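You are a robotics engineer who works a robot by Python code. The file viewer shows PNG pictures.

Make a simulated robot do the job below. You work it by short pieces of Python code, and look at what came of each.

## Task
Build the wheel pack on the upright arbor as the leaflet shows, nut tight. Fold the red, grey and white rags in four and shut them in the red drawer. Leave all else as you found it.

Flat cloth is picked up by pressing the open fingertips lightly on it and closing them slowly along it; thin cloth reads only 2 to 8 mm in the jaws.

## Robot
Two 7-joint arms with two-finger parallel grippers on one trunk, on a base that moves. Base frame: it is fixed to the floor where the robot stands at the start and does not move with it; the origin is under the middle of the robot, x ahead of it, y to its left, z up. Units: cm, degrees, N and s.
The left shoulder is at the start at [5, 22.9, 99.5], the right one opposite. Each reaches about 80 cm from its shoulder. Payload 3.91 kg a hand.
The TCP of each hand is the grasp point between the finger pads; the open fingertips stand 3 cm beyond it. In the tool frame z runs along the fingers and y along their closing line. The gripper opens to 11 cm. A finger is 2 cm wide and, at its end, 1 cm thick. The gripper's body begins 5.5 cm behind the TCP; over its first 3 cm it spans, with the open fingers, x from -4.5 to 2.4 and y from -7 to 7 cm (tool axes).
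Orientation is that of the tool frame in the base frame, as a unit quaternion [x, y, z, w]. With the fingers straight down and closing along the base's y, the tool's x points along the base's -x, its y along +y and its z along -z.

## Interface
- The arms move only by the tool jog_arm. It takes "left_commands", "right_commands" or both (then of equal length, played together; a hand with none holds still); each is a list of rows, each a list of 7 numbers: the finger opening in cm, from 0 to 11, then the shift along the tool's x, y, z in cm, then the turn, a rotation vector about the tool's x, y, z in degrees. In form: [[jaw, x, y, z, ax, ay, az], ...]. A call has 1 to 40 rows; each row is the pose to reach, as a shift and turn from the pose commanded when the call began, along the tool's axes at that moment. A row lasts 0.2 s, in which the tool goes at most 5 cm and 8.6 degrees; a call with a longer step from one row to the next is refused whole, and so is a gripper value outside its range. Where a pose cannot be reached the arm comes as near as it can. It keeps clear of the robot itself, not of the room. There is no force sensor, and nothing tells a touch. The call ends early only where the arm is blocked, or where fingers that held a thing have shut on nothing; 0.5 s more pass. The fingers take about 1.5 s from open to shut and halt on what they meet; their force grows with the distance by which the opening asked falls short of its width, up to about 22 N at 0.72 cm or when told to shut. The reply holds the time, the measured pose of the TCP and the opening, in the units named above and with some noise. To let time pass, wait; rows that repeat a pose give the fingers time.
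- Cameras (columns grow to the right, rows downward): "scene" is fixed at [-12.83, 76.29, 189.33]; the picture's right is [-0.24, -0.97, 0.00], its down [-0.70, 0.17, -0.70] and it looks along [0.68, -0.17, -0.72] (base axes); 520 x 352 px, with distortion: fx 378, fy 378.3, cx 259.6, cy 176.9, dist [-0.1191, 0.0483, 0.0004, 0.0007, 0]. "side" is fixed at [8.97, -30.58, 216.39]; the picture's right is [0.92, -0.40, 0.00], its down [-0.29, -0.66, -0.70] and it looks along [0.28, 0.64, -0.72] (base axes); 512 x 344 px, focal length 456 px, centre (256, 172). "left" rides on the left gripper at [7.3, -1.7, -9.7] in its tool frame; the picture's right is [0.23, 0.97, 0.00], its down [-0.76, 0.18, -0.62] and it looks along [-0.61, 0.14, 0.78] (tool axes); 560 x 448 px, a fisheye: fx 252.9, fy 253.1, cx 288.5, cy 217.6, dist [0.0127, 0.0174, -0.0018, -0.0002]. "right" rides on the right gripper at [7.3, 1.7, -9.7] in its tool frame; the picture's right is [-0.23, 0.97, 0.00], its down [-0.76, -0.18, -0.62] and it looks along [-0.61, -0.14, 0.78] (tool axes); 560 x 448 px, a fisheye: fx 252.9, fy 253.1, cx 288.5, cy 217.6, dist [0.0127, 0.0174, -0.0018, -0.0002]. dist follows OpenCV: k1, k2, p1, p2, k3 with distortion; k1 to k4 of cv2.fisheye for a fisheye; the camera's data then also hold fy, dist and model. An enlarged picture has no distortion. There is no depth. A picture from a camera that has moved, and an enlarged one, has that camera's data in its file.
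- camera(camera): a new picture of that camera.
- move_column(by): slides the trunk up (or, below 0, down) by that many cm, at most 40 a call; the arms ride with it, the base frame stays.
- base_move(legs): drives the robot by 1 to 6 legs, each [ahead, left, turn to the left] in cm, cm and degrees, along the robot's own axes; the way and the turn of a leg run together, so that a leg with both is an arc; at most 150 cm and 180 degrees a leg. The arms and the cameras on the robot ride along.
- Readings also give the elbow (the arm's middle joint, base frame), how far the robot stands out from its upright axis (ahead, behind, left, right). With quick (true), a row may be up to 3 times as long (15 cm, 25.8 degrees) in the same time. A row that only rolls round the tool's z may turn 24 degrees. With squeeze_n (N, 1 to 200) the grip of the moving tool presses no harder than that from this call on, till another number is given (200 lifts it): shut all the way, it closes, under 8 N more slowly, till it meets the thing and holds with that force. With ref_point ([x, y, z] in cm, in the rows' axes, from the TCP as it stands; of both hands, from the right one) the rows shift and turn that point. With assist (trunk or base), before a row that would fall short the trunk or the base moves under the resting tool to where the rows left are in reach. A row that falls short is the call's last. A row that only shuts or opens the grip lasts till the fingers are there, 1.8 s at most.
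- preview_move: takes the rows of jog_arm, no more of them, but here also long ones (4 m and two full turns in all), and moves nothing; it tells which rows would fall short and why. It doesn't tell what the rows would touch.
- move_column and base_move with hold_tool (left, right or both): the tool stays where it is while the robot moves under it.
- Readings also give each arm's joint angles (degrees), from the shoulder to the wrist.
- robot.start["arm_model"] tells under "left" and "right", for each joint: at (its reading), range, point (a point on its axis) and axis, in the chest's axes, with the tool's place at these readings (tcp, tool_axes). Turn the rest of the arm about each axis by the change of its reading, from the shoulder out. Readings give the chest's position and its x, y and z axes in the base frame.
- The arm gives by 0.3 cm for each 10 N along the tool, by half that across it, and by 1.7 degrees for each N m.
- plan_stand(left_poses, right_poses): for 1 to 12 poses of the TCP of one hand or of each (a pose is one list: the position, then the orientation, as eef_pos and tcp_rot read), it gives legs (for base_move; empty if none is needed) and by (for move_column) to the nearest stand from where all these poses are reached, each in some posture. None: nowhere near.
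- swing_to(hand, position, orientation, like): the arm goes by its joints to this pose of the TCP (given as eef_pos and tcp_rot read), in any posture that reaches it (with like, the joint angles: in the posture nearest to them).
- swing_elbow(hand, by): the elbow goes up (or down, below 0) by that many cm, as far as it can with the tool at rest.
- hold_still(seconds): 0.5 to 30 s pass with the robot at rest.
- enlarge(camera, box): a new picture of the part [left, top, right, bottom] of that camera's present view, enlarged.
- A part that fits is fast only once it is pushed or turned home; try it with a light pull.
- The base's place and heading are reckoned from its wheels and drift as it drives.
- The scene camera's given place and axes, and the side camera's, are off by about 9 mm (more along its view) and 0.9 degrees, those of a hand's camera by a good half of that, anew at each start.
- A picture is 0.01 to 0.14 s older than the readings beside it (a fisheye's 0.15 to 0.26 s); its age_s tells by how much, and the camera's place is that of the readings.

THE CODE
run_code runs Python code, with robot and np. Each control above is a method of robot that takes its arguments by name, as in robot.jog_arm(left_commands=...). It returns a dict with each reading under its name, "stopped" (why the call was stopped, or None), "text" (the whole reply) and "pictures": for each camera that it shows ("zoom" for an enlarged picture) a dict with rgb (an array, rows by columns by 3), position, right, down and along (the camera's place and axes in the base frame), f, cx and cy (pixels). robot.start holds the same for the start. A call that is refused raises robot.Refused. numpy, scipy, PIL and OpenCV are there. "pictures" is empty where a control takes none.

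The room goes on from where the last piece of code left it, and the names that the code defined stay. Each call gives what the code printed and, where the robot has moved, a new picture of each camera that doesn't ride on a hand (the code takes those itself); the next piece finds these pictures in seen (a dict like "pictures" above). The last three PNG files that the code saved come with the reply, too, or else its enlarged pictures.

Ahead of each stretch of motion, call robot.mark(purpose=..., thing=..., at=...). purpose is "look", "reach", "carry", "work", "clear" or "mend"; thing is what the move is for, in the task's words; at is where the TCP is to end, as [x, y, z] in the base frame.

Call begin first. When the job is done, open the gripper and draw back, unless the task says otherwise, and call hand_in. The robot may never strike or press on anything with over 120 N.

Request:
begin()

```text
The code runs in /workdir/runs/start0.
time: 0.0
left_eef_pos: [32.88, 39.57, 95.62]
left_tcp_rot: [-0.002, 1.0, -0.003, 0.003]
left_opening: 10.99
left_joint angles: [7.9, 111.4, 8.2, 115.9, 116.4, -94.3, 27.3]
left_elbow: [5.39, 51.69, 111.3]
right_eef_pos: [46.51, 0.18, 92.98]
right_tcp_rot: [0.001, 1.0, 0.001, 0.004]
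right_opening: 10.99
right_joint angles: [104.6, 11.7, -87.0, 81.1, -77.0, 97.7, -109.3]
right_elbow: [34.7, -27.19, 107.39]
trunk travel left (down, up): [-21.5, 28.8]
robot x, y, heading: [-0.1, -0.11, 0.1]
stands out: [51.0, 30.0, 59.0, 33.0]
chest position: [-0.0, -0.01, 99.52]
chest axes: [[1.0, 0.0, 0.0], [0.0, 1.0, 0.0], [0.0, 0.0, 1.0]]
at 0 s; pictures: scene, side
```

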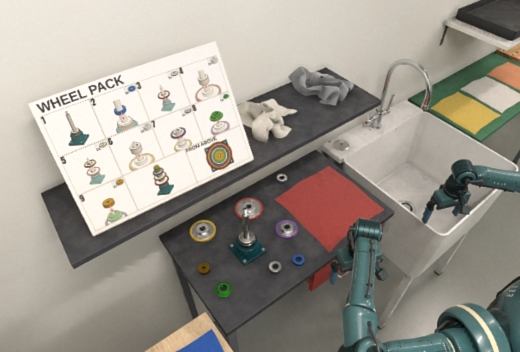

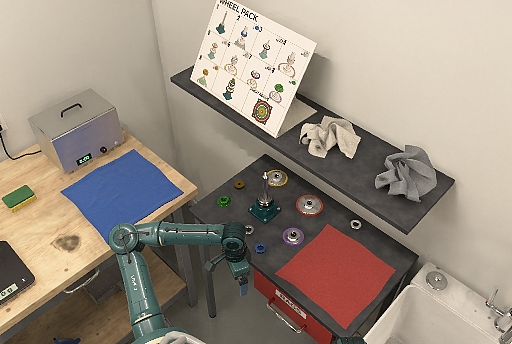

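```python
from PIL import Image
import json
print(robot.start.keys())
print(robot.start['text'])
print(robot.start['arm_model'])
def save(p,name,scale=1):
    im=Image.fromarray(p['rgb'] if isinstance(p,dict) else p)
    if scale!=1: im=im.resize((int(im.width*scale),int(im.height*scale)),Image.LANCZOS)
    im.save(name)
r=robot.enlarge(camera='scene',box=[20,35,260,240])
z=r['pictures']['zoom']; print({k:(v if k!='rgb' else v.shape) for k,v in z.items()})
save(z,'a.png')
r=robot.enlarge(camera='scene',box=[160,150,400,340])
save(r['pictures']['zoom'],'b.png')
r=robot.enlarge(camera='side',box=[185,145,425,344])
save(r['pictures']['zoom'],'c.png')
```

```text
dict_keys(['stopped', 'text', 'time', 'left_eef_pos', 'left_tcp_rot', 'left_opening', 'left_joint angles', 'left_elbow', 'right_eef_pos', 'right_tcp_rot', 'right_opening', 'right_joint angles', 'right_elbow', 'trunk travel left (down, up)', 'robot x, y, heading', 'stands out', 'chest position', 'chest axes', 'pictures', 'arm_model'])
time: 0.0
left_eef_pos: [32.88, 39.57, 95.62]
left_tcp_rot: [-0.002, 1.0, -0.003, 0.003]
left_opening: 10.99
left_joint angles: [7.9, 111.4, 8.2, 115.9, 116.4, -94.3, 27.3]
left_elbow: [5.39, 51.69, 111.3]
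right_eef_pos: [46.51, 0.18, 92.98]
right_tcp_rot: [0.001, 1.0, 0.001, 0.004]
right_opening: 10.99
right_joint angles: [104.6, 11.7, -87.0, 81.1, -77.0, 97.7, -109.3]
right_elbow: [34.7, -27.19, 107.39]
trunk travel left (down, up): [-21.5, 28.8]
robot x, y, heading: [-0.1, -0.11, 0.1]
stands out: [51.0, 30.0, 59.0, 33.0]
chest position: [-0.0, -0.01, 99.52]
chest axes: [[1.0, 0.0, 0.0], [0.0, 1.0, 0.0], [0.0, 0.0, 1.0]]
{'left': {'at': [7.9, 111.39, 8.19, 115.93, 116.44, -94.25, 27.31], 'range': [[-66.0, 170.0], [-23.0, 147.0], [-147.0, 147.0], [2.0, 144.0], [-164.0, 164.0], [-115.0, 115.0], [-172.0, 172.0]], 'point': [[5.0, 16.46, 0.0], [5.0, 22.9, 0.0], [4.53, 31.56, 3.36], [5.37, 51.66, 11.73], [14.64, 48.93, 13.41], [32.74, 39.67, 15.09], [32.77, 39.64, 9.59]], 'axis': [[0.0, -1.0, 0.0], [0.9905, 0.0, 0.1375], [0.0501, -0.9311, -0.3612], [0.2678, 0.361, -0.8933], [-0.8872, 0.4539, -0.0826], [-0.4557, -0.8902, 0.0021], [-0.0065, 0.0057, 1.0]], 'slides': [False, False, False, False, False, False, False], 'tcp': [32.86, 39.56, -3.91], 'tool_axes': [[-1.0, -0.0035, -0.0065], [-0.0035, 1.0, -0.0057], [0.0065, -0.0057, -1.0]]}, 'right': {'at': [104.62, 11.66, -87.04, 81.07, -77.01, 97.7, -109.27], 'range': [[-66.0, 170.0], [-23.0, 147.0], [-147.0, 147.0], [2.0, 144.0], [-164.0, 164.0], [-115.0, 115.0], [-172.0, 172.0]], 'point': [[5.0, -16.46, 0.0], [5.0, -22.9, 0.0], [13.81, -24.78, 2.3], [34.74, -27.21, 7.86], [39.7, -18.94, 9.65], [46.37, 0.13, 12.46], [46.41, 0.14, 6.96]], 'axis': [[0.0, -1.0, 0.0], [0.2524, 0.0, -0.9676], [0.9477, -0.2021, 0.2472], [-0.2622, -0.0506, 0.9637], [0.3271, 0.9348, 0.1381], [-0.9436, 0.3311, -0.0061], [0.0071, 0.0018, -1.0]], 'slides': [False, False, False, False, False, False, False], 'tcp': [46.51, 0.17, -6.54], 'tool_axes': [[-1.0, 0.0012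, -0.0071], [0.0012, 1.0, 0.0019], [0.0071, 0.0018, -1.0]]}}
{'position': array([-12.83,  76.29, 189.33]), 'right': array([-0.2413, -0.9704,  0.    ]), 'down': array([-0.697 ,  0.1733, -0.6958]), 'along': array([ 0.6752, -0.1679, -0.7182]), 'f': 617.1, 'cx': 455.7, 'cy': 245.2, 'age_s': 0.121, 'rgb': (353, 520, 3)}
at 0 s; pictures: a.png, b.png, c.png
```

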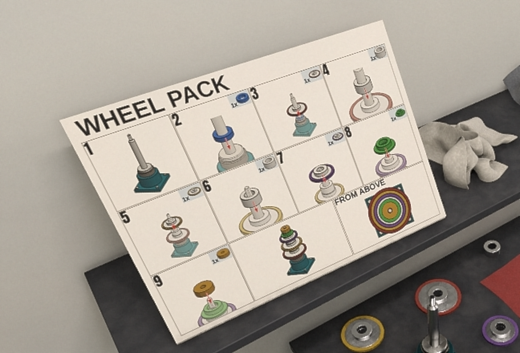

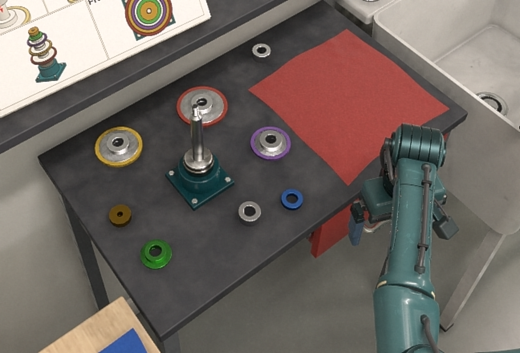

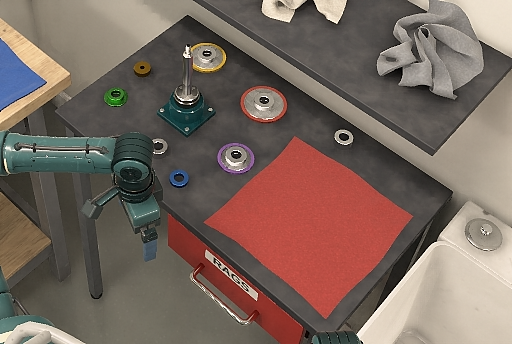

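```python
def zoom(cam,box,name=None,scale=1):
    z=robot.enlarge(camera=cam,box=[float(b) for b in box])['pictures']['zoom']
    if name: save(z,name,scale)
    return z
zoom('scene',[45,85,150,170],'a.png',2)
zoom('scene',[130,50,235,135],'b.png',2)
zoom('scene',[60,140,165,225],'c.png',2)
```

```text
at 0 s; pictures: a.png, b.png, c.png
```

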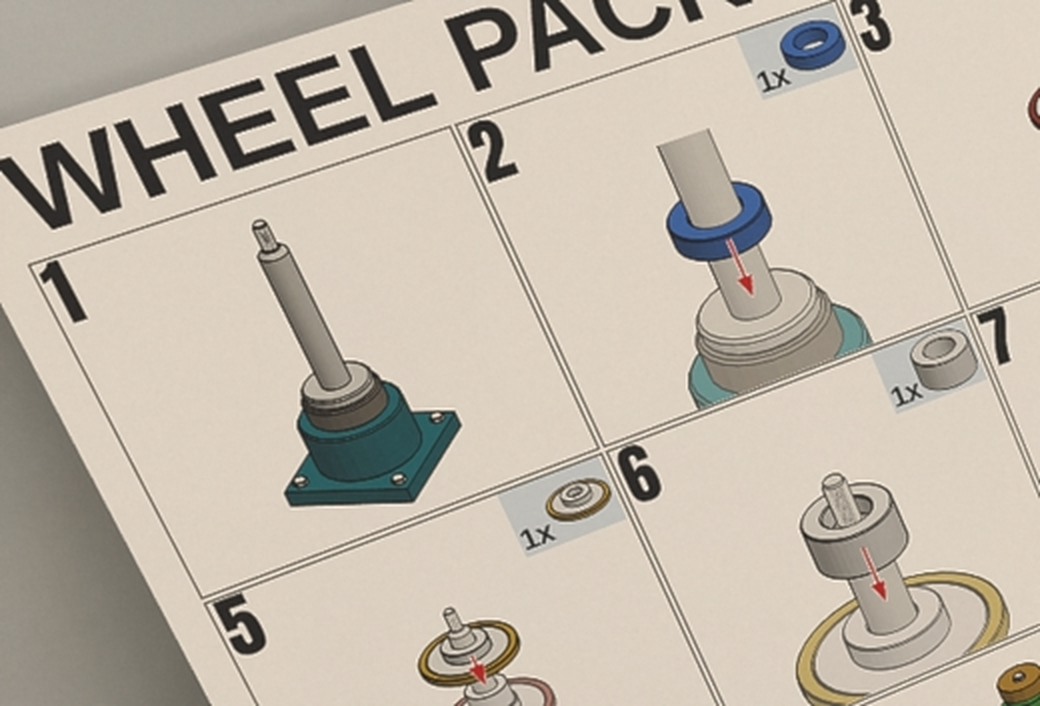

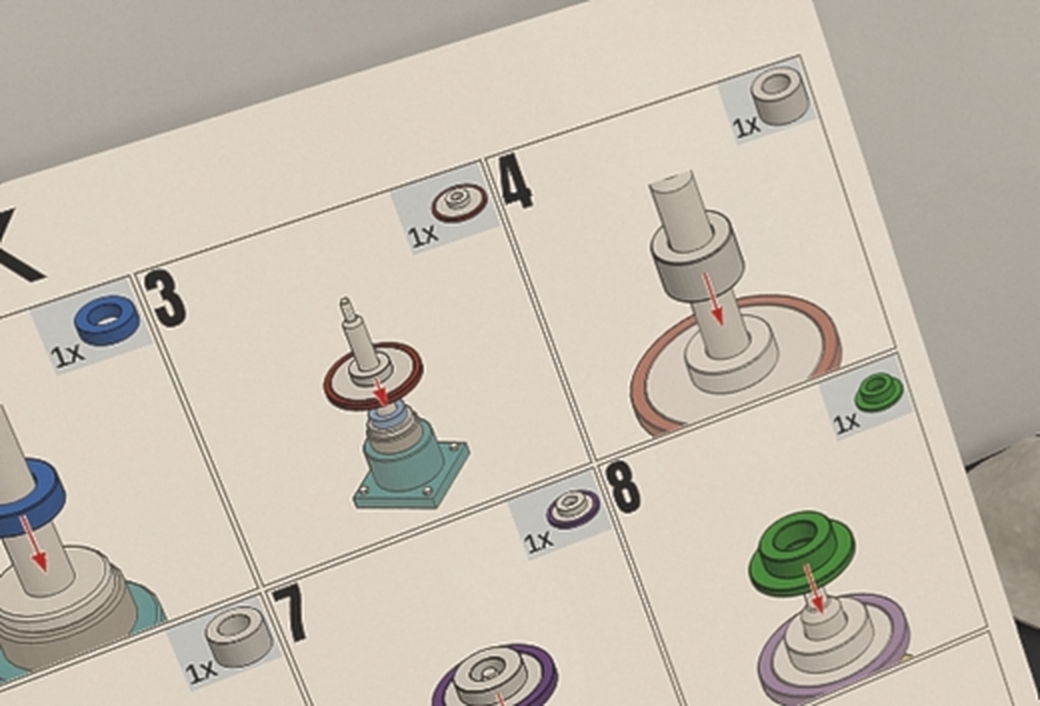

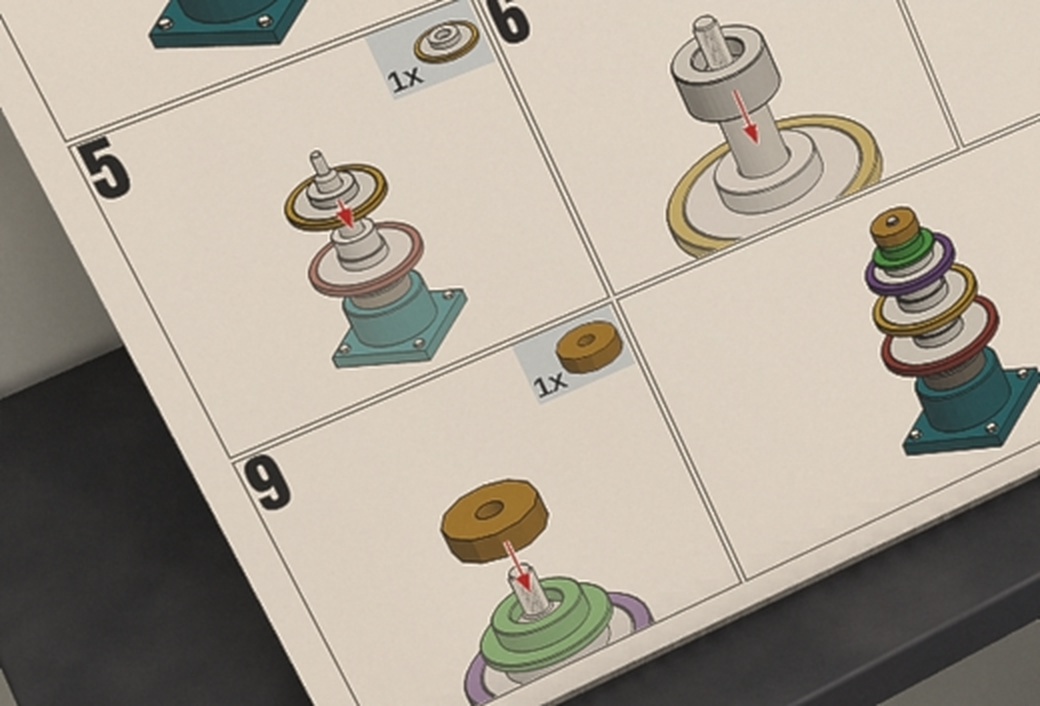

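```python
zoom('scene',[150,95,245,180],'a.png',2)
zoom('scene',[125,145,205,215],'b.png',2)
zoom('scene',[75,170,155,235],'c.png',2)
```

```text
at 0 s; pictures: a.png, b.png, c.png
```

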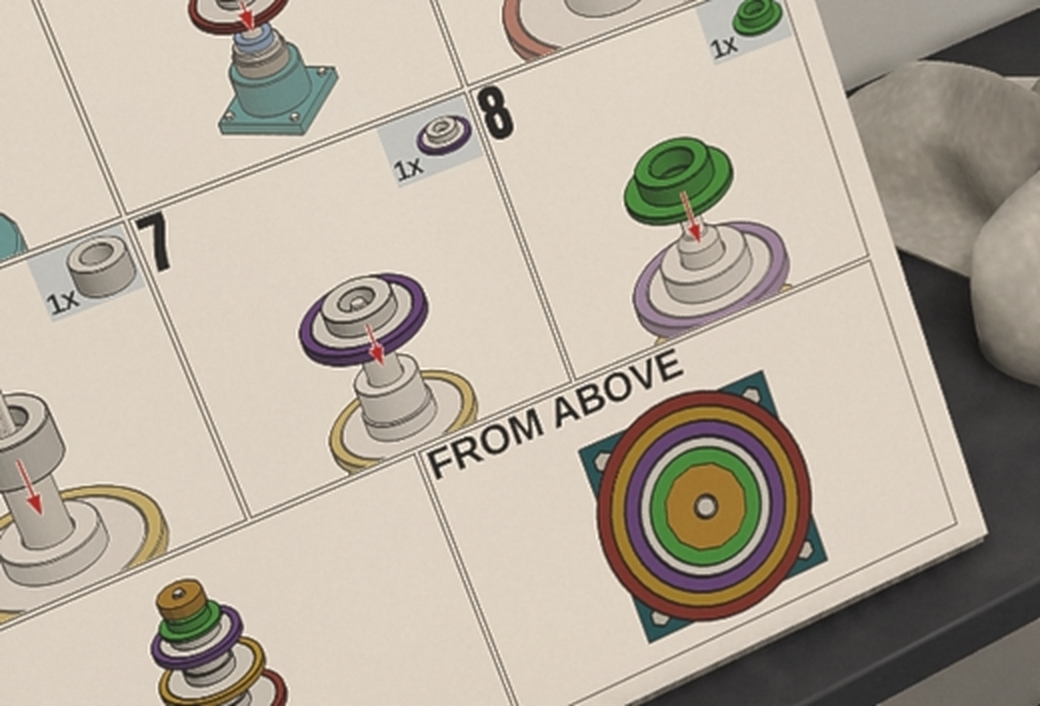

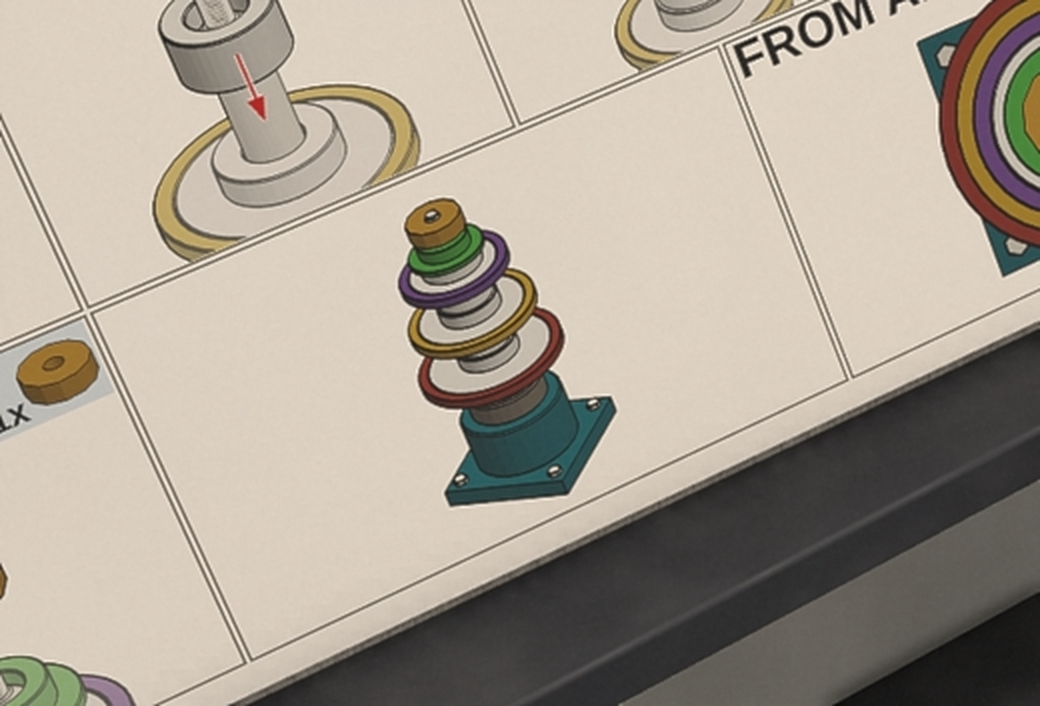

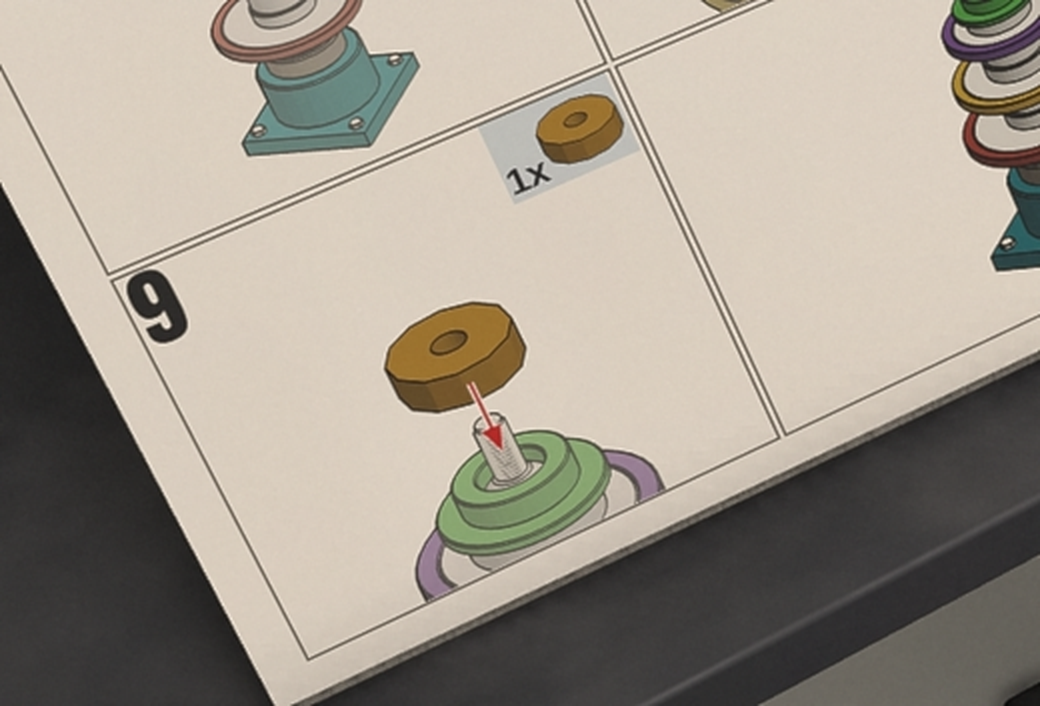

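```python
def mosaic(ims,name,cols=2):
    ims=[Image.fromarray(i['rgb']) if isinstance(i,dict) else (Image.fromarray(i) if isinstance(i,np.ndarray) else i) for i in ims]
    w=max(i.width for i in ims);h=max(i.height for i in ims)
    rows=(len(ims)+cols-1)//cols
    M=Image.new('RGB',(w*cols,h*rows))
    for k,i in enumerate(ims): M.paste(i,((k%cols)*w,(k//cols)*h))
    M.save(name)
mosaic([zoom('scene',[180,52,235,105]),zoom('scene',[112,112,167,165]),zoom('side',[270,35,320,85]),zoom('side',[212,42,262,92])],'a.png')
mosaic([zoom('scene',[180,190,260,245]),zoom('scene',[230,165,310,220]),zoom('scene',[185,245,265,300]),zoom('scene',[240,215,320,275])],'b.png')
mosaic([zoom('side',[210,165,290,220]),zoom('side',[285,185,365,240]),zoom('side',[235,205,315,260]),zoom('side',[245,270,325,340])],'c.png')
```

```text
at 0 s; pictures: a.png, b.png, c.png
```

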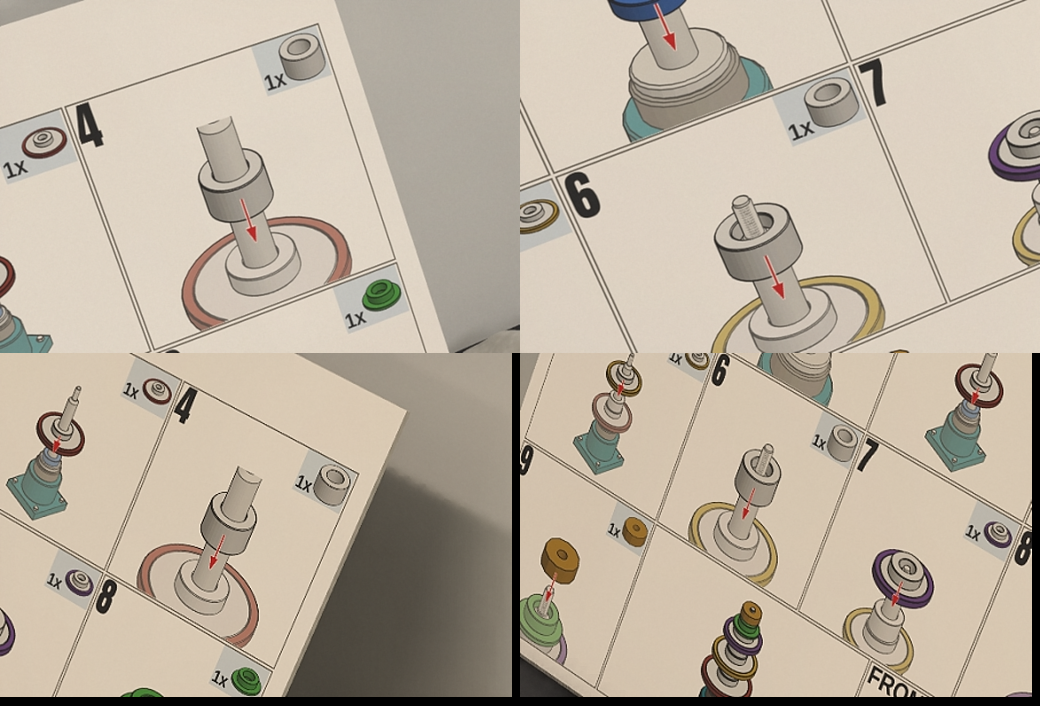

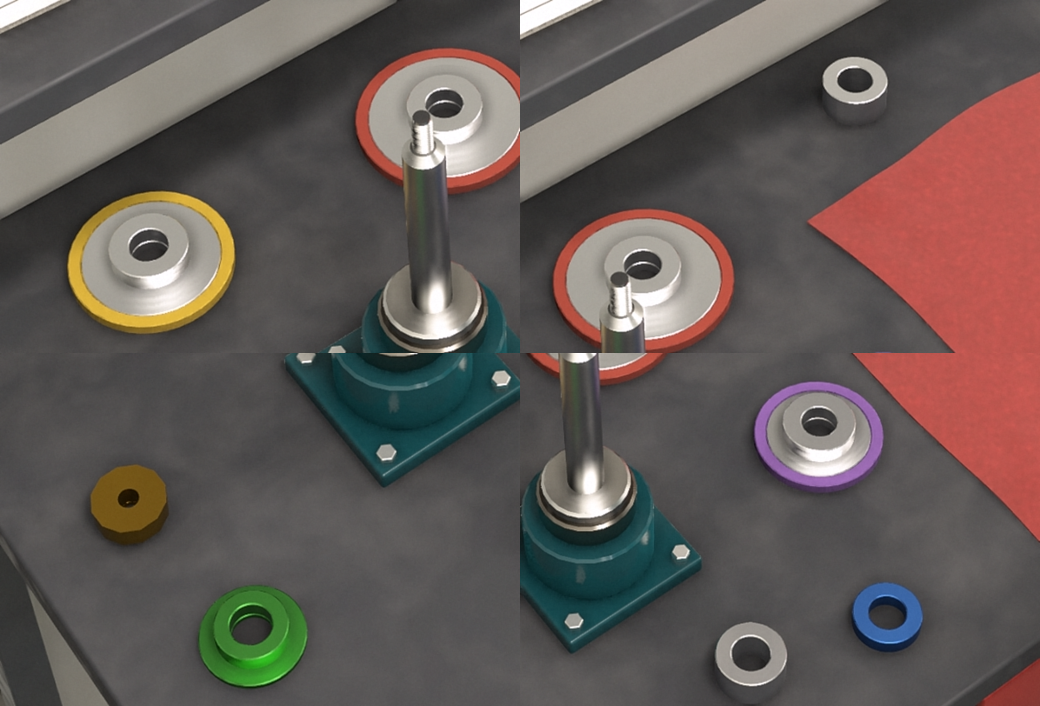

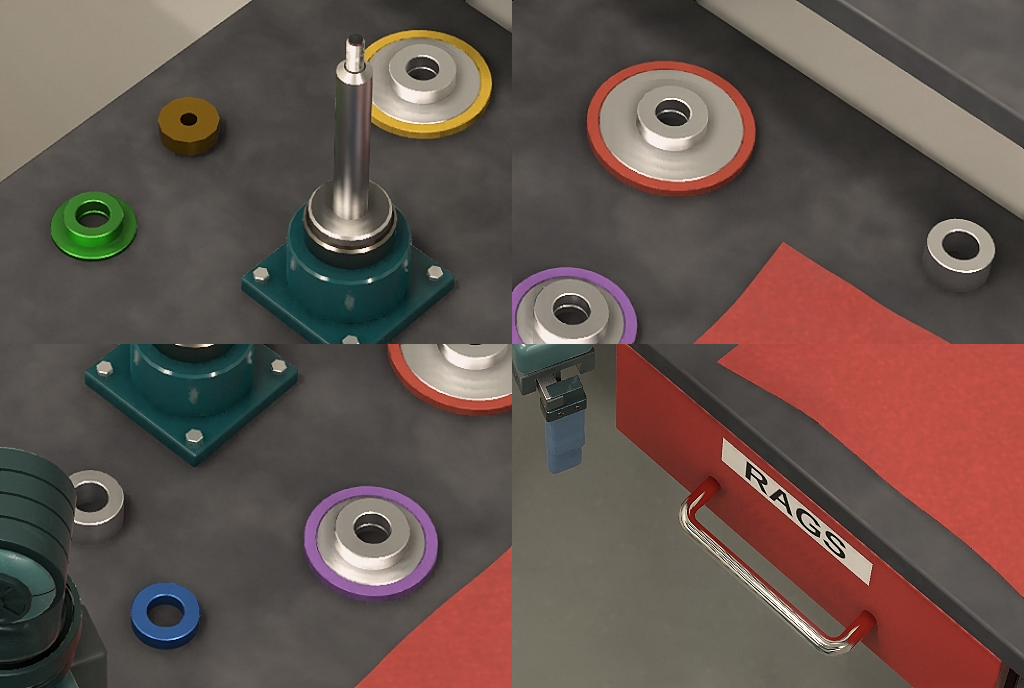

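```python
import cv2
from scipy.spatial.transform import Rotation as Rot
from scipy.optimize import least_squares
rl=robot.camera(camera='left'); L0=rl['pictures']['left']
rr=robot.camera(camera='right'); R0=rr['pictures']['right']
print({k:(v if k!='rgb' else v.shape) for k,v in L0.items()})
print({k:(v if k!='rgb' else v.shape) for k,v in R0.items()})
print({k:(v if k!='rgb' else v.shape) for k,v in robot.start['pictures']['scene'].items()})
save(L0,'a.png',2); save(R0,'b.png',2)
mosaic([zoom('scene',[225,55,365,150]),zoom('side',[290,105,450,215]),zoom('scene',[265,155,395,260]),zoom('side',[265,215,405,335])],'c.png')
```

```text
{'position': array([ 25.53,  37.81, 105.28]), 'right': array([-0.2318,  0.9727, -0.0082]), 'down': array([0.7565, 0.1856, 0.6271]), 'along': array([ 0.6115,  0.1391, -0.7789]), 'f': 252.9, 'cx': 288.5, 'cy': 217.6, 'fy': 253.1, 'dist': array([ 0.0127,  0.0174, -0.0018, -0.0002]), 'model': 'fisheye', 'age_s': 0.221, 'rgb': (448, 560, 3)}
{'position': array([ 39.07,   1.96, 102.67]), 'right': array([0.2271, 0.9739, 0.0025]), 'down': array([ 0.7571, -0.1782,  0.6286]), 'along': array([ 0.6127, -0.1409, -0.7777]), 'f': 252.9, 'cx': 288.5, 'cy': 217.6, 'fy': 253.1, 'dist': array([ 0.0127,  0.0174, -0.0018, -0.0002]), 'model': 'fisheye', 'age_s': 0.211, 'rgb': (448, 560, 3)}
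{'position': array([-12.83,  76.29, 189.33]), 'right': array([-0.2413, -0.9704,  0.    ]), 'down': array([-0.697 ,  0.1733, -0.6958]), 'along': array([ 0.6752, -0.1679, -0.7182]), 'f': 378.0, 'cx': 259.6, 'cy': 176.9, 'fy': 378.3, 'dist': array([-0.1191,  0.0483,  0.0004,  0.0007,  0.    ]), 'model': 'radial', 'age_s': 0.121, 'rgb': (352, 520, 3)}
at 0 s; pictures: a.png, b.png, c.png
```

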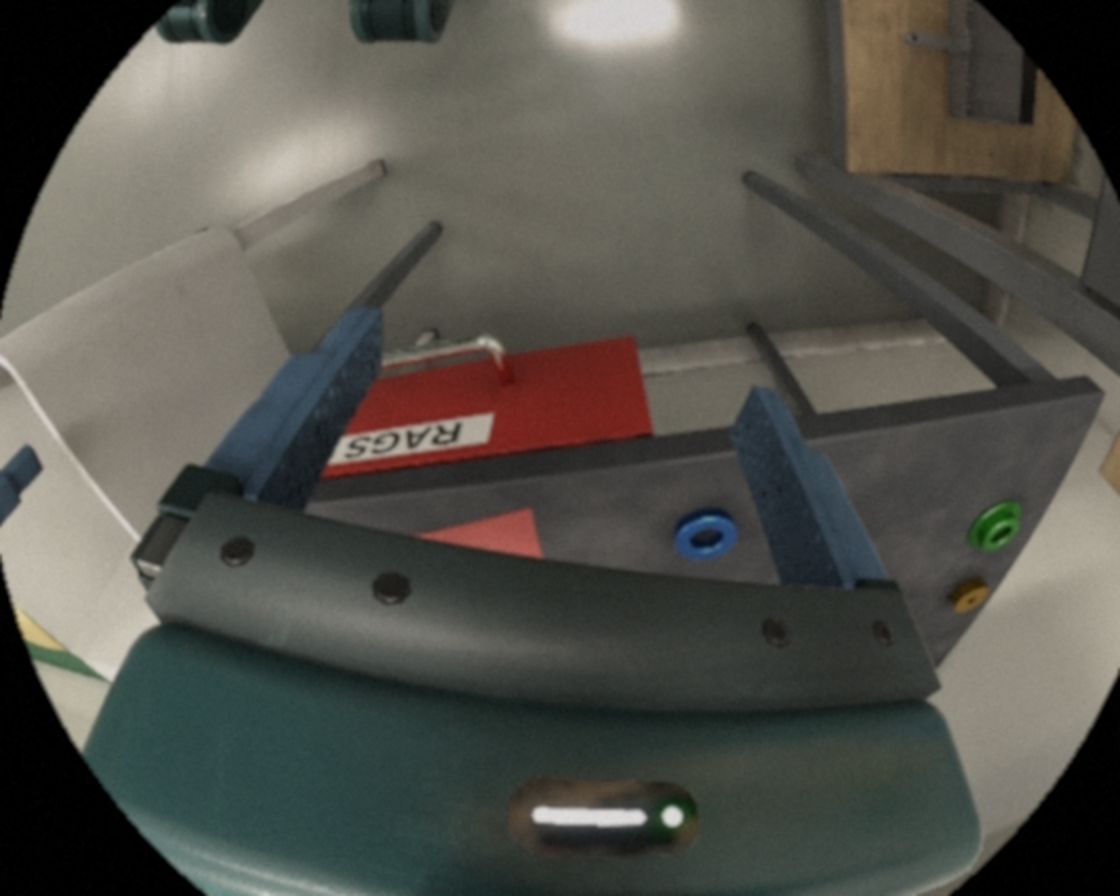

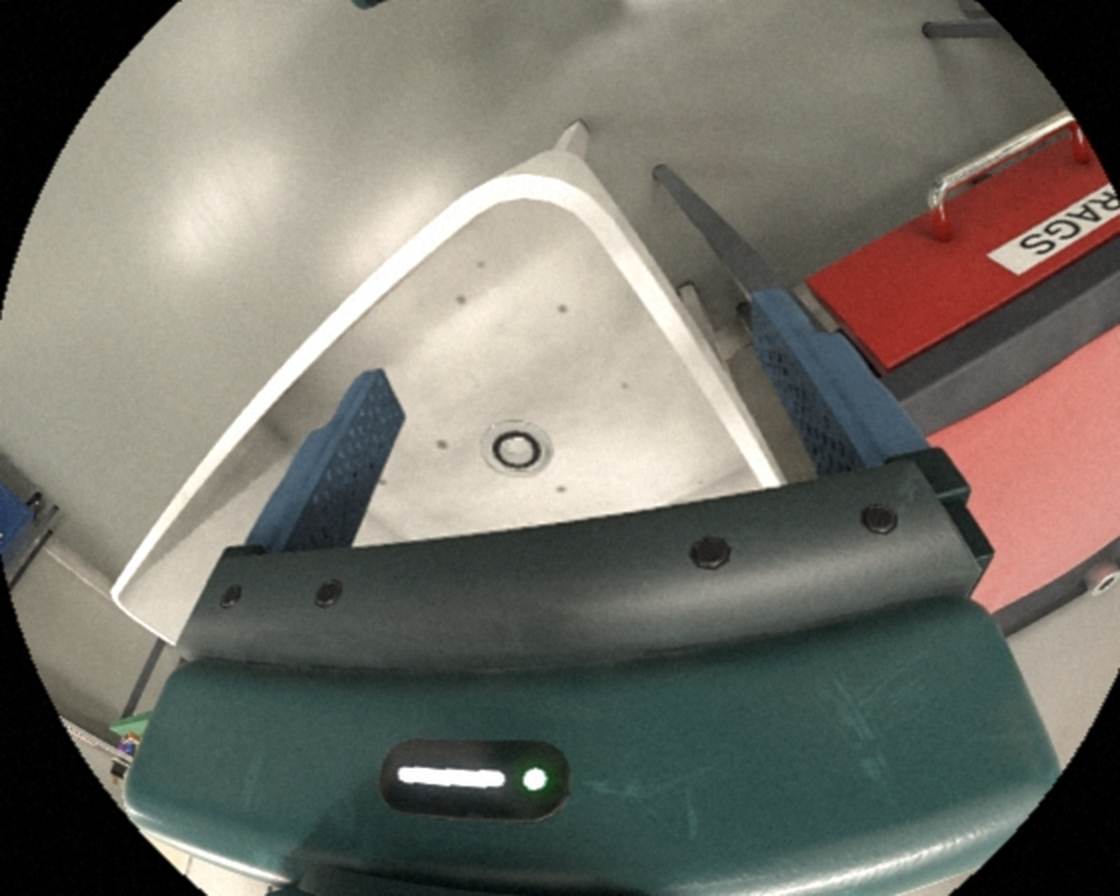

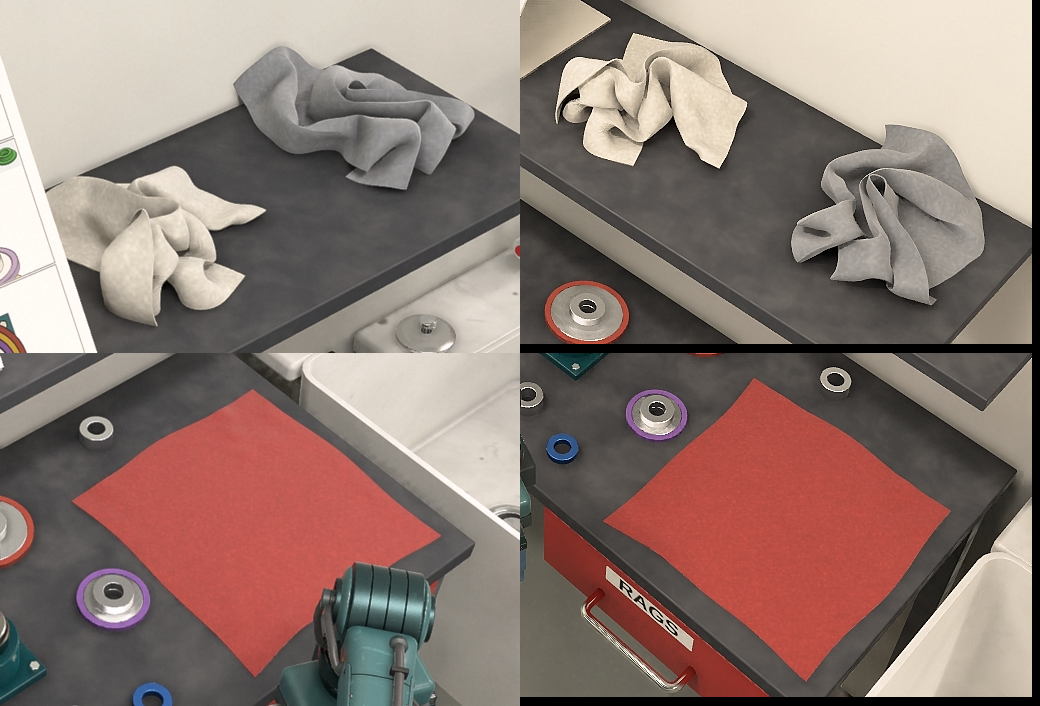

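```python
np.set_printoptions(precision=2,suppress=True,linewidth=160)
def camR(p):
    R=np.array([p['right'],p['down'],p['along']],float).T
    u,_,vt=np.linalg.svd(R); return u@vt
def cam_dir(p,uv):
    uv=np.atleast_2d(np.array(uv,float))
    f=p['f'];fy=p.get('fy',f)
    K=np.array([[f,0,p['cx']],[0,fy,p['cy']],[0,0,1.]])
    m=p.get('model')
    if m=='fisheye':
        x=(uv[:,0]-p['cx'])/f;y=(uv[:,1]-p['cy'])/fy
        td=np.hypot(x,y);th=td.copy();k=p['dist']
        for _ in range(20):
            t2=th*th
            th=th-(th*(1+k[0]*t2+k[1]*t2**2+k[2]*t2**3+k[3]*t2**4)-td)/(1+3*k[0]*t2+5*k[1]*t2**2+7*k[2]*t2**3+9*k[3]*t2**4)
        s=np.sin(th)/np.maximum(td,1e-9)
        d=np.c_[x*s,y*s,np.cos(th)]
    elif m=='radial':
        n=cv2.undistortPointsIter(uv[:,None,:],K,np.array(p['dist']),None,None,(3,50,1e-9))[:,0]
        d=np.c_[n,np.ones(len(n))]
    else:
        d=np.c_[(uv[:,0]-p['cx'])/f,(uv[:,1]-p['cy'])/fy,np.ones(len(uv))]
    return d/np.linalg.norm(d,axis=1)[:,None]
def cam_proj(p,c):
    c=np.atleast_2d(c);f=p['f'];fy=p.get('fy',f);m=p.get('model')
    if m=='fisheye':
        r=np.hypot(c[:,0],c[:,1]);th=np.arctan2(r,c[:,2]);k=p['dist'];t2=th*th
        td=th*(1+k[0]*t2+k[1]*t2**2+k[2]*t2**3+k[3]*t2**4)
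        s=td/np.maximum(r,1e-9);x=c[:,0]*s;y=c[:,1]*s
    else:
        x=c[:,0]/c[:,2];y=c[:,1]/c[:,2]
        if m=='radial':
            k1,k2,p1,p2,k3=p['dist'];r2=x*x+y*y;s=1+k1*r2+k2*r2**2+k3*r2**3
            x,y=x*s+2*p1*x*y+p2*(r2+2*x*x),y*s+p1*(r2+2*y*y)+2*p2*x*y
    return np.c_[x*f+p['cx'],y*fy+p['cy']]
CORR={c:np.zeros(6) for c in ['scene','side','left','right']}  # camera-frame corrections (t, rotvec rad)
def pose(p,corr=None):
    R=camR(p);o=np.array(p['position'],float)
    c=CORR[p['cam']] if corr is None else corr
    return o+R@c[:3],R@Rot.from_rotvec(c[3:]).as_matrix()
def ray(p,uv,corr=None):
    o,R=pose(p,corr);return o,cam_dir(p,uv)@R.T
def proj(p,X,corr=None):
    o,R=pose(p,corr);return cam_proj(p,(np.atleast_2d(np.array(X,float))-o)@R)
def onz(p,uv,z):
    o,d=ray(p,uv);X=o+d*((z-o[2])/d[:,2])[:,None]
    return X[0] if np.ndim(uv)==1 else X
def tri(obs):
    A=np.zeros((3,3));b=np.zeros(3);rs=[]
    for p,uv in obs:
        o,d=ray(p,uv);d=d[0];M=np.eye(3)-np.outer(d,d);A+=M;b+=M@o;rs.append((o,M))
    X=np.linalg.solve(A,b)
    return X,np.array([np.linalg.norm(M@(X-o)) for o,M in rs])
def zoom(cam,box,name=None,scale=1):
    r=robot.enlarge(camera=cam,box=[float(b) for b in box]);z=r['pictures']['zoom'];z['cam']=cam
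    z['rd']={k:v for k,v in r.items() if k not in('pictures','text')}
    if name: save(z,name,scale)
    return z
def snap(cam):
    r=robot.camera(camera=cam);z=r['pictures'][cam];z['cam']=cam
    z['rd']={k:v for k,v in r.items() if k not in('pictures','text')}
    return z
S0=snap('scene');D0=snap('side');L0=snap('left');R0=snap('right')
print(S0['rd'].keys())
zs=zoom('scene',[160,150,400,340]); zd=zoom('side',[185,145,425,344])
pts={'yellow':((118,143),(208,55)),'red':((202,101),(264,102)),'purple':((271,139),(236,154)),'blue':((292,198),(179,177)),
'sp1':((249,210),(157,146)),'sp2':((261,49),(343,135)),'green':((156,251),(115,95)),'nut':((120,213),(142,66)),'arbor':((194,105),(187,46)),
'ragFL':((248,90),(296,137)),'ragFR':((348,29),(412,217)),'ragNR':((449,108),(326,318)),'ragNL':((349,184),(204,222)),
'tabFL':((38,157),(186,15)),'tabNL':((163,336),(55,109))}
for k,(a,b) in pts.items(): print(k,*tri([(zs,a),(zd,b)]))
```

```text
dict_keys(['stopped', 'taken'])
yellow [64.11 76.98 88.94] [0.85 0.85]
red [69.29 59.93 89.32] [0.46 0.46]
purple [57.46 49.88 89.73] [0.64 0.64]
blue [45.14 49.84 89.1 ] [0.59 0.59]
sp1 [43.93 57.72 90.19] [0.47 0.47]
sp2 [79.33 45.34 90.02] [0.55 0.55]
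green [40.97 73.97 89.54] [0.67 0.67]
nut [48.91 78.62 90.28] [0.87 0.87]
arbor [ 53.26  64.45 108.44] [0.49 0.49]
ragFL [71.55 50.22 87.5 ] [0.63 0.63]
ragFR [82.15 24.96 88.  ] [0.33 0.33]
ragNR [56.92 14.28 88.19] [0.29 0.29]
ragNL [45.6  39.22 88.54] [0.47 0.47]
tabFL [65.25 91.45 88.09] [0.93 0.93]
tabNL [27.9  75.4  89.38] [0.95 0.95]
at 0 s; pictures: 033_zoom.png, 034_zoom.png
```

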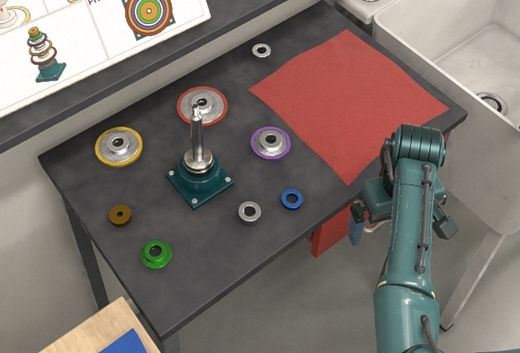

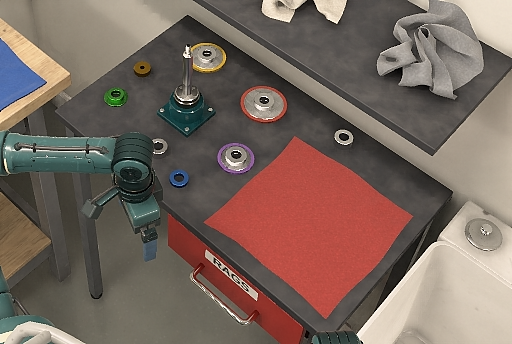

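```python
save(S0,'a.png',2.5); save(D0,'b.png',2.5)
print(S0['rd'])
```

```text
{'stopped': None, 'taken': ''}
at 0 s; pictures: a.png, b.png
```

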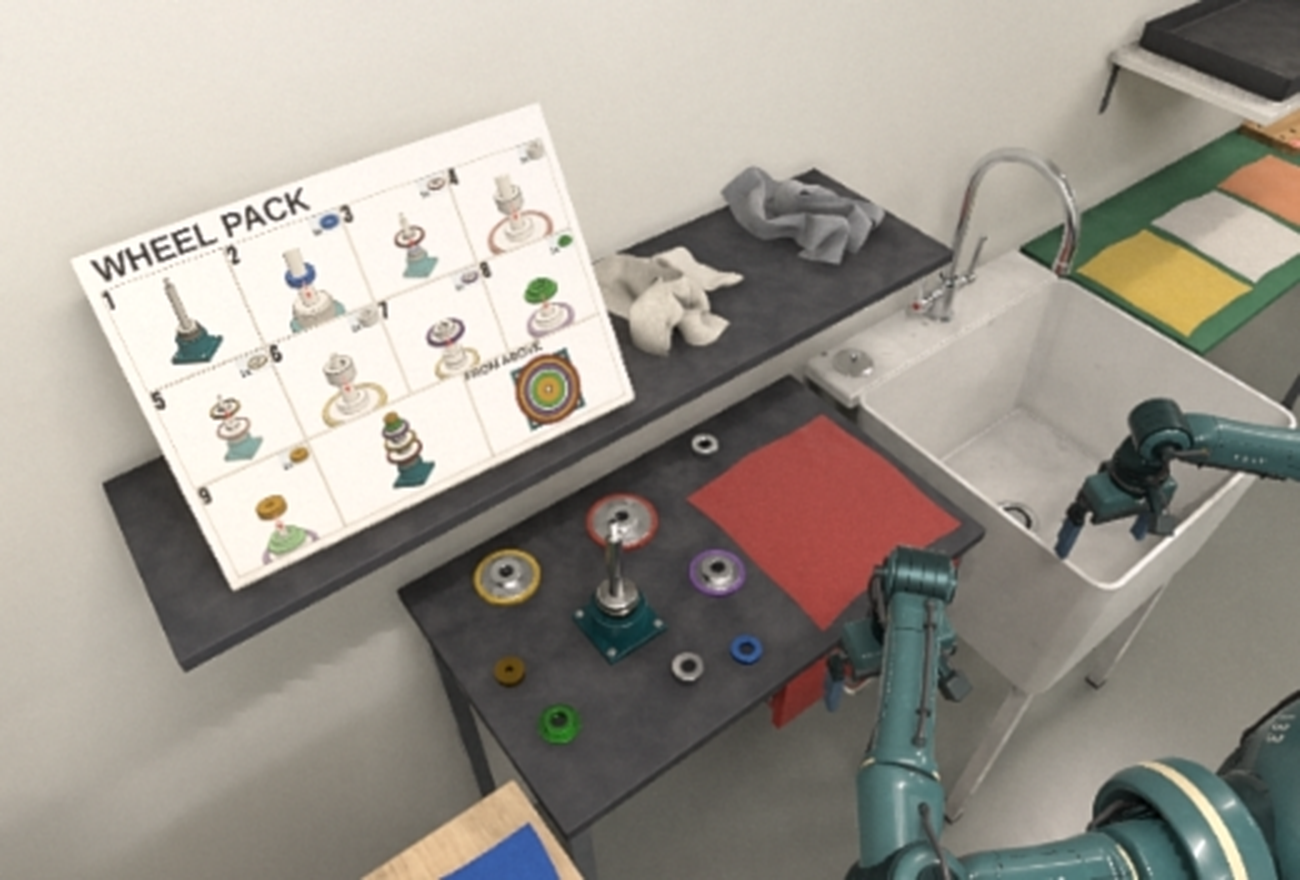

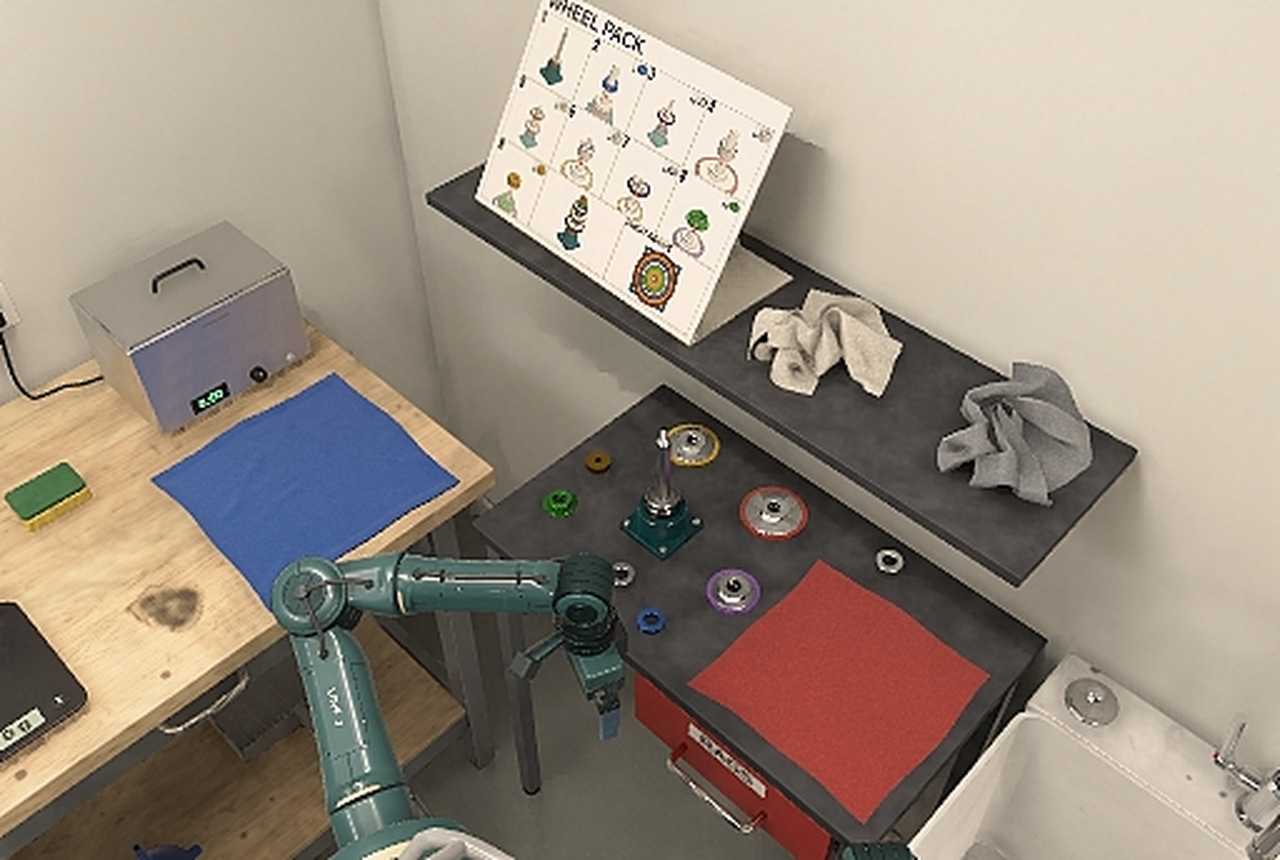

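```python
zoom('scene',[400,10,520,150],'a.png',2)
ZS={};ZD={}
def P(cam,X): return proj(S0 if cam=='scene' else D0,X)[0]
def zat(cam,X,w=60,asp=0.68):
    u,v=P(cam,X) if cam in('scene','side') else proj(snap(cam),X)[0]
    W,H={'scene':(520,352),'side':(512,344)}.get(cam,(560,448))
    h=w*H/W
    u=np.clip(u,w/2,W-w/2);v=np.clip(v,h/2,H-h/2)
    return zoom(cam,[u-w/2,v-h/2,u+w/2,v+h/2])
c1=zat('scene',[33,39.5,96],86);c2=zat('side',[33,39.5,96],86);c3=zat('scene',[46.5,0,95],86);c4=zat('side',[28,76,88],86)
mosaic([c1,c2,c3,c4],'b.png')
```

```text
at 0 s; pictures: a.png, b.png
```

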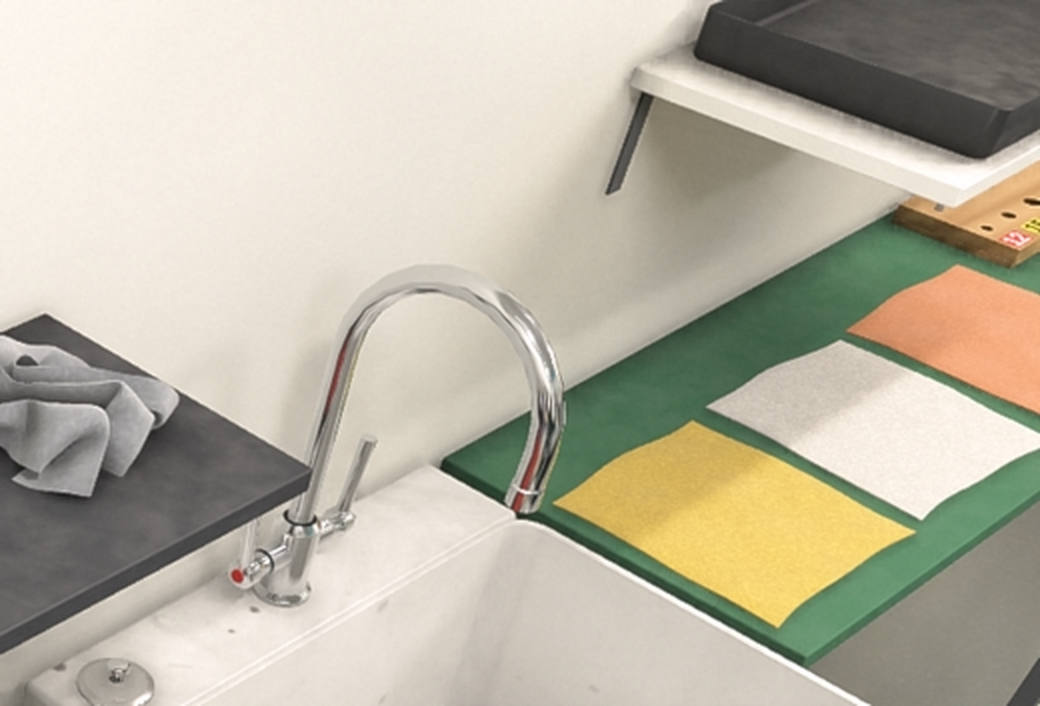

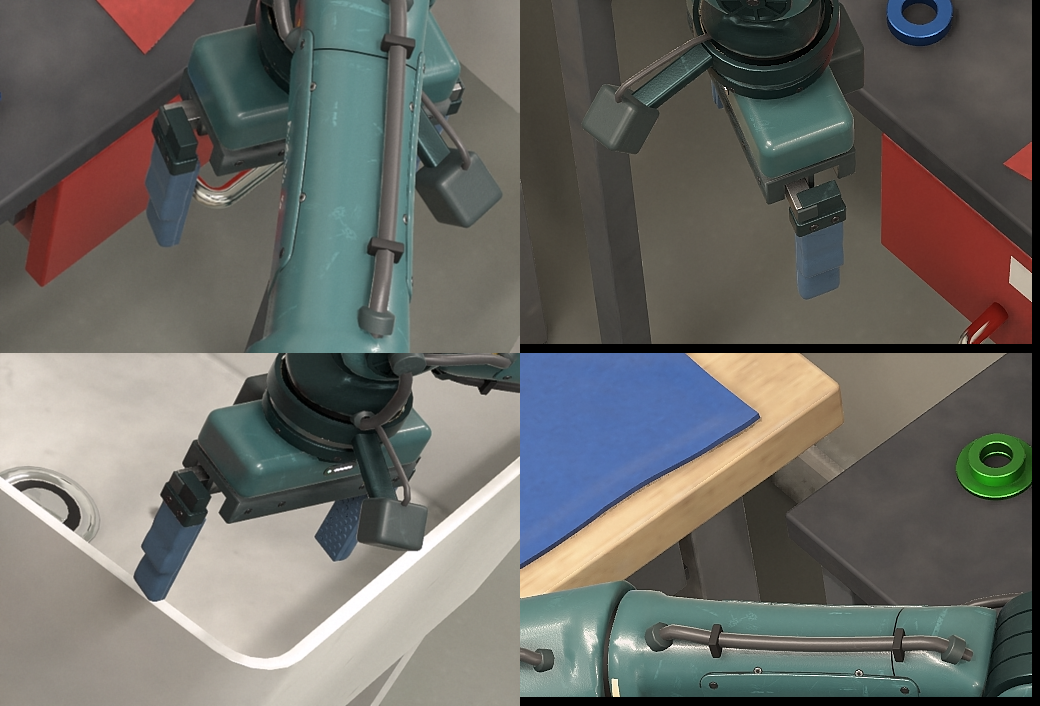

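```python
PT={k:tri([(zs,a),(zd,b)])[0] for k,(a,b) in pts.items()}
def crop(p,X,half=60,s=3):
    u,v=proj(p,X)[0] if len(X)==3 else X
    x0,y0=int(round(u-half)),int(round(v-half))
    im=Image.fromarray(p['rgb']).crop((x0,y0,x0+2*half,y0+2*half)).resize((2*half*s,2*half*s),Image.BICUBIC)
    return im,(x0,y0,s)
def uncrop(info,uv):
    x0,y0,s=info;return np.array([x0+(uv[0]+.5)/s-.5,y0+(uv[1]+.5)/s-.5])
for k in PT:
    ZS[k]=zat('scene',PT[k],86);ZD[k]=zat('side',PT[k],85)
names=['blue','sp1','sp2','green','nut','arbor']
ims=[];INF={}
for k in names:
    a,ia=crop(ZS[k],PT[k],65,2);b,ib=crop(ZD[k],PT[k],65,2);ims+=[a,b];INF[k]=(ia,ib)
mosaic(ims,'a.png',4)
print(ZS['blue']['f'],ZD['blue']['f'])
```

```text
2238.3 2747.3
at 0 s; pictures: a.png
```

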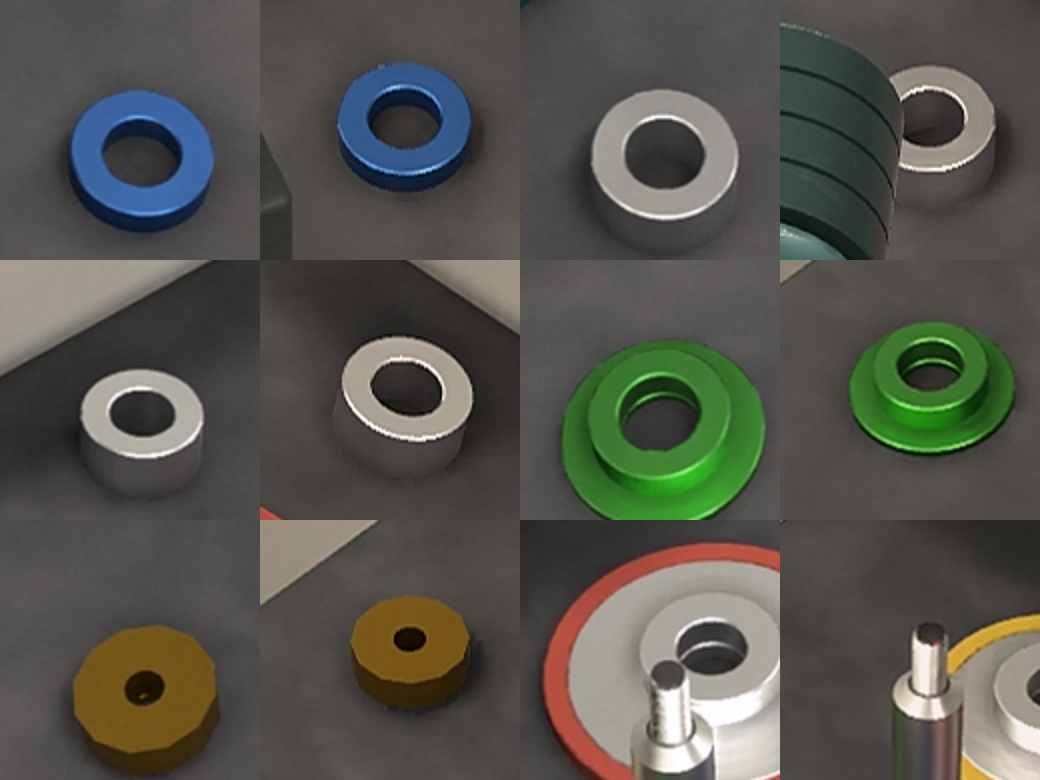

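```python
OBS={}
def add(name,p,uv): OBS.setdefault(name,[]).append((p,np.array(uv,float)))
clk={'blue':((142,152),(404-260,118)),'sp1':((665-520,153),(930-780,117)),'sp2':((142,413-260),(407-260,387-260)),'green':((660-520,413-260),(931-780,364-260)),'nut':((145,688-520),(410-260,639-520)),'arbor':((667-520,676-520),(931-780,635-520))}
for k,(a,b) in clk.items():
    add(k,ZS[k],uncrop(INF[k][0],a));add(k,ZD[k],uncrop(INF[k][1],b))
names=['yellow','red','purple','ragFL','ragFR','ragNL']
ims=[]
for k in names:
    a,ia=crop(ZS[k],PT[k],65,2);b,ib=crop(ZD[k],PT[k],65,2);ims+=[a,b];INF[k]=(ia,ib)
mosaic(ims,'a.png',4)
def zpx(cam,u,v,w=93):
    W,H={'scene':(520,352),'side':(512,344)}.get(cam,(560,448));h=w*H/W
    u=np.clip(u,w/2,W-w/2);v=np.clip(v,h/2,H-h/2)
    return zoom(cam,[u-w/2,v-h/2,u+w/2,v+h/2])
l1=zpx('left',340,245,110);l2=zpx('left',495,270,110);l3=zpx('left',290,215,130);l4=zpx('left',520,200,93)
mosaic([l1,l2,l3,l4],'b.png')
r1=zpx('right',440,170,110);r2=zpx('right',520,280,93);r3=zpx('right',510,105,110)
d1=zpx('side',285,295,85)
mosaic([r1,r2,r3,d1],'c.png')
print({k:(v if k!='rgb' else v.shape) for k,v in l2.items()})
```

```text
{'position': array([ 25.53,  37.81, 105.28]), 'right': array([-0.23,  0.97, -0.01]), 'down': array([0.76, 0.19, 0.63]), 'along': array([ 0.61,  0.14, -0.78]), 'f': 549.0, 'cx': -371.9, 'cy': 98.0, 'age_s': 0.221, 'rgb': (560, 560, 3), 'cam': 'left', 'rd': {'stopped': None, '2.17 times; it has an f, cx and cy of its own': ''}}
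at 0 s; pictures: a.png, b.png, c.png
```

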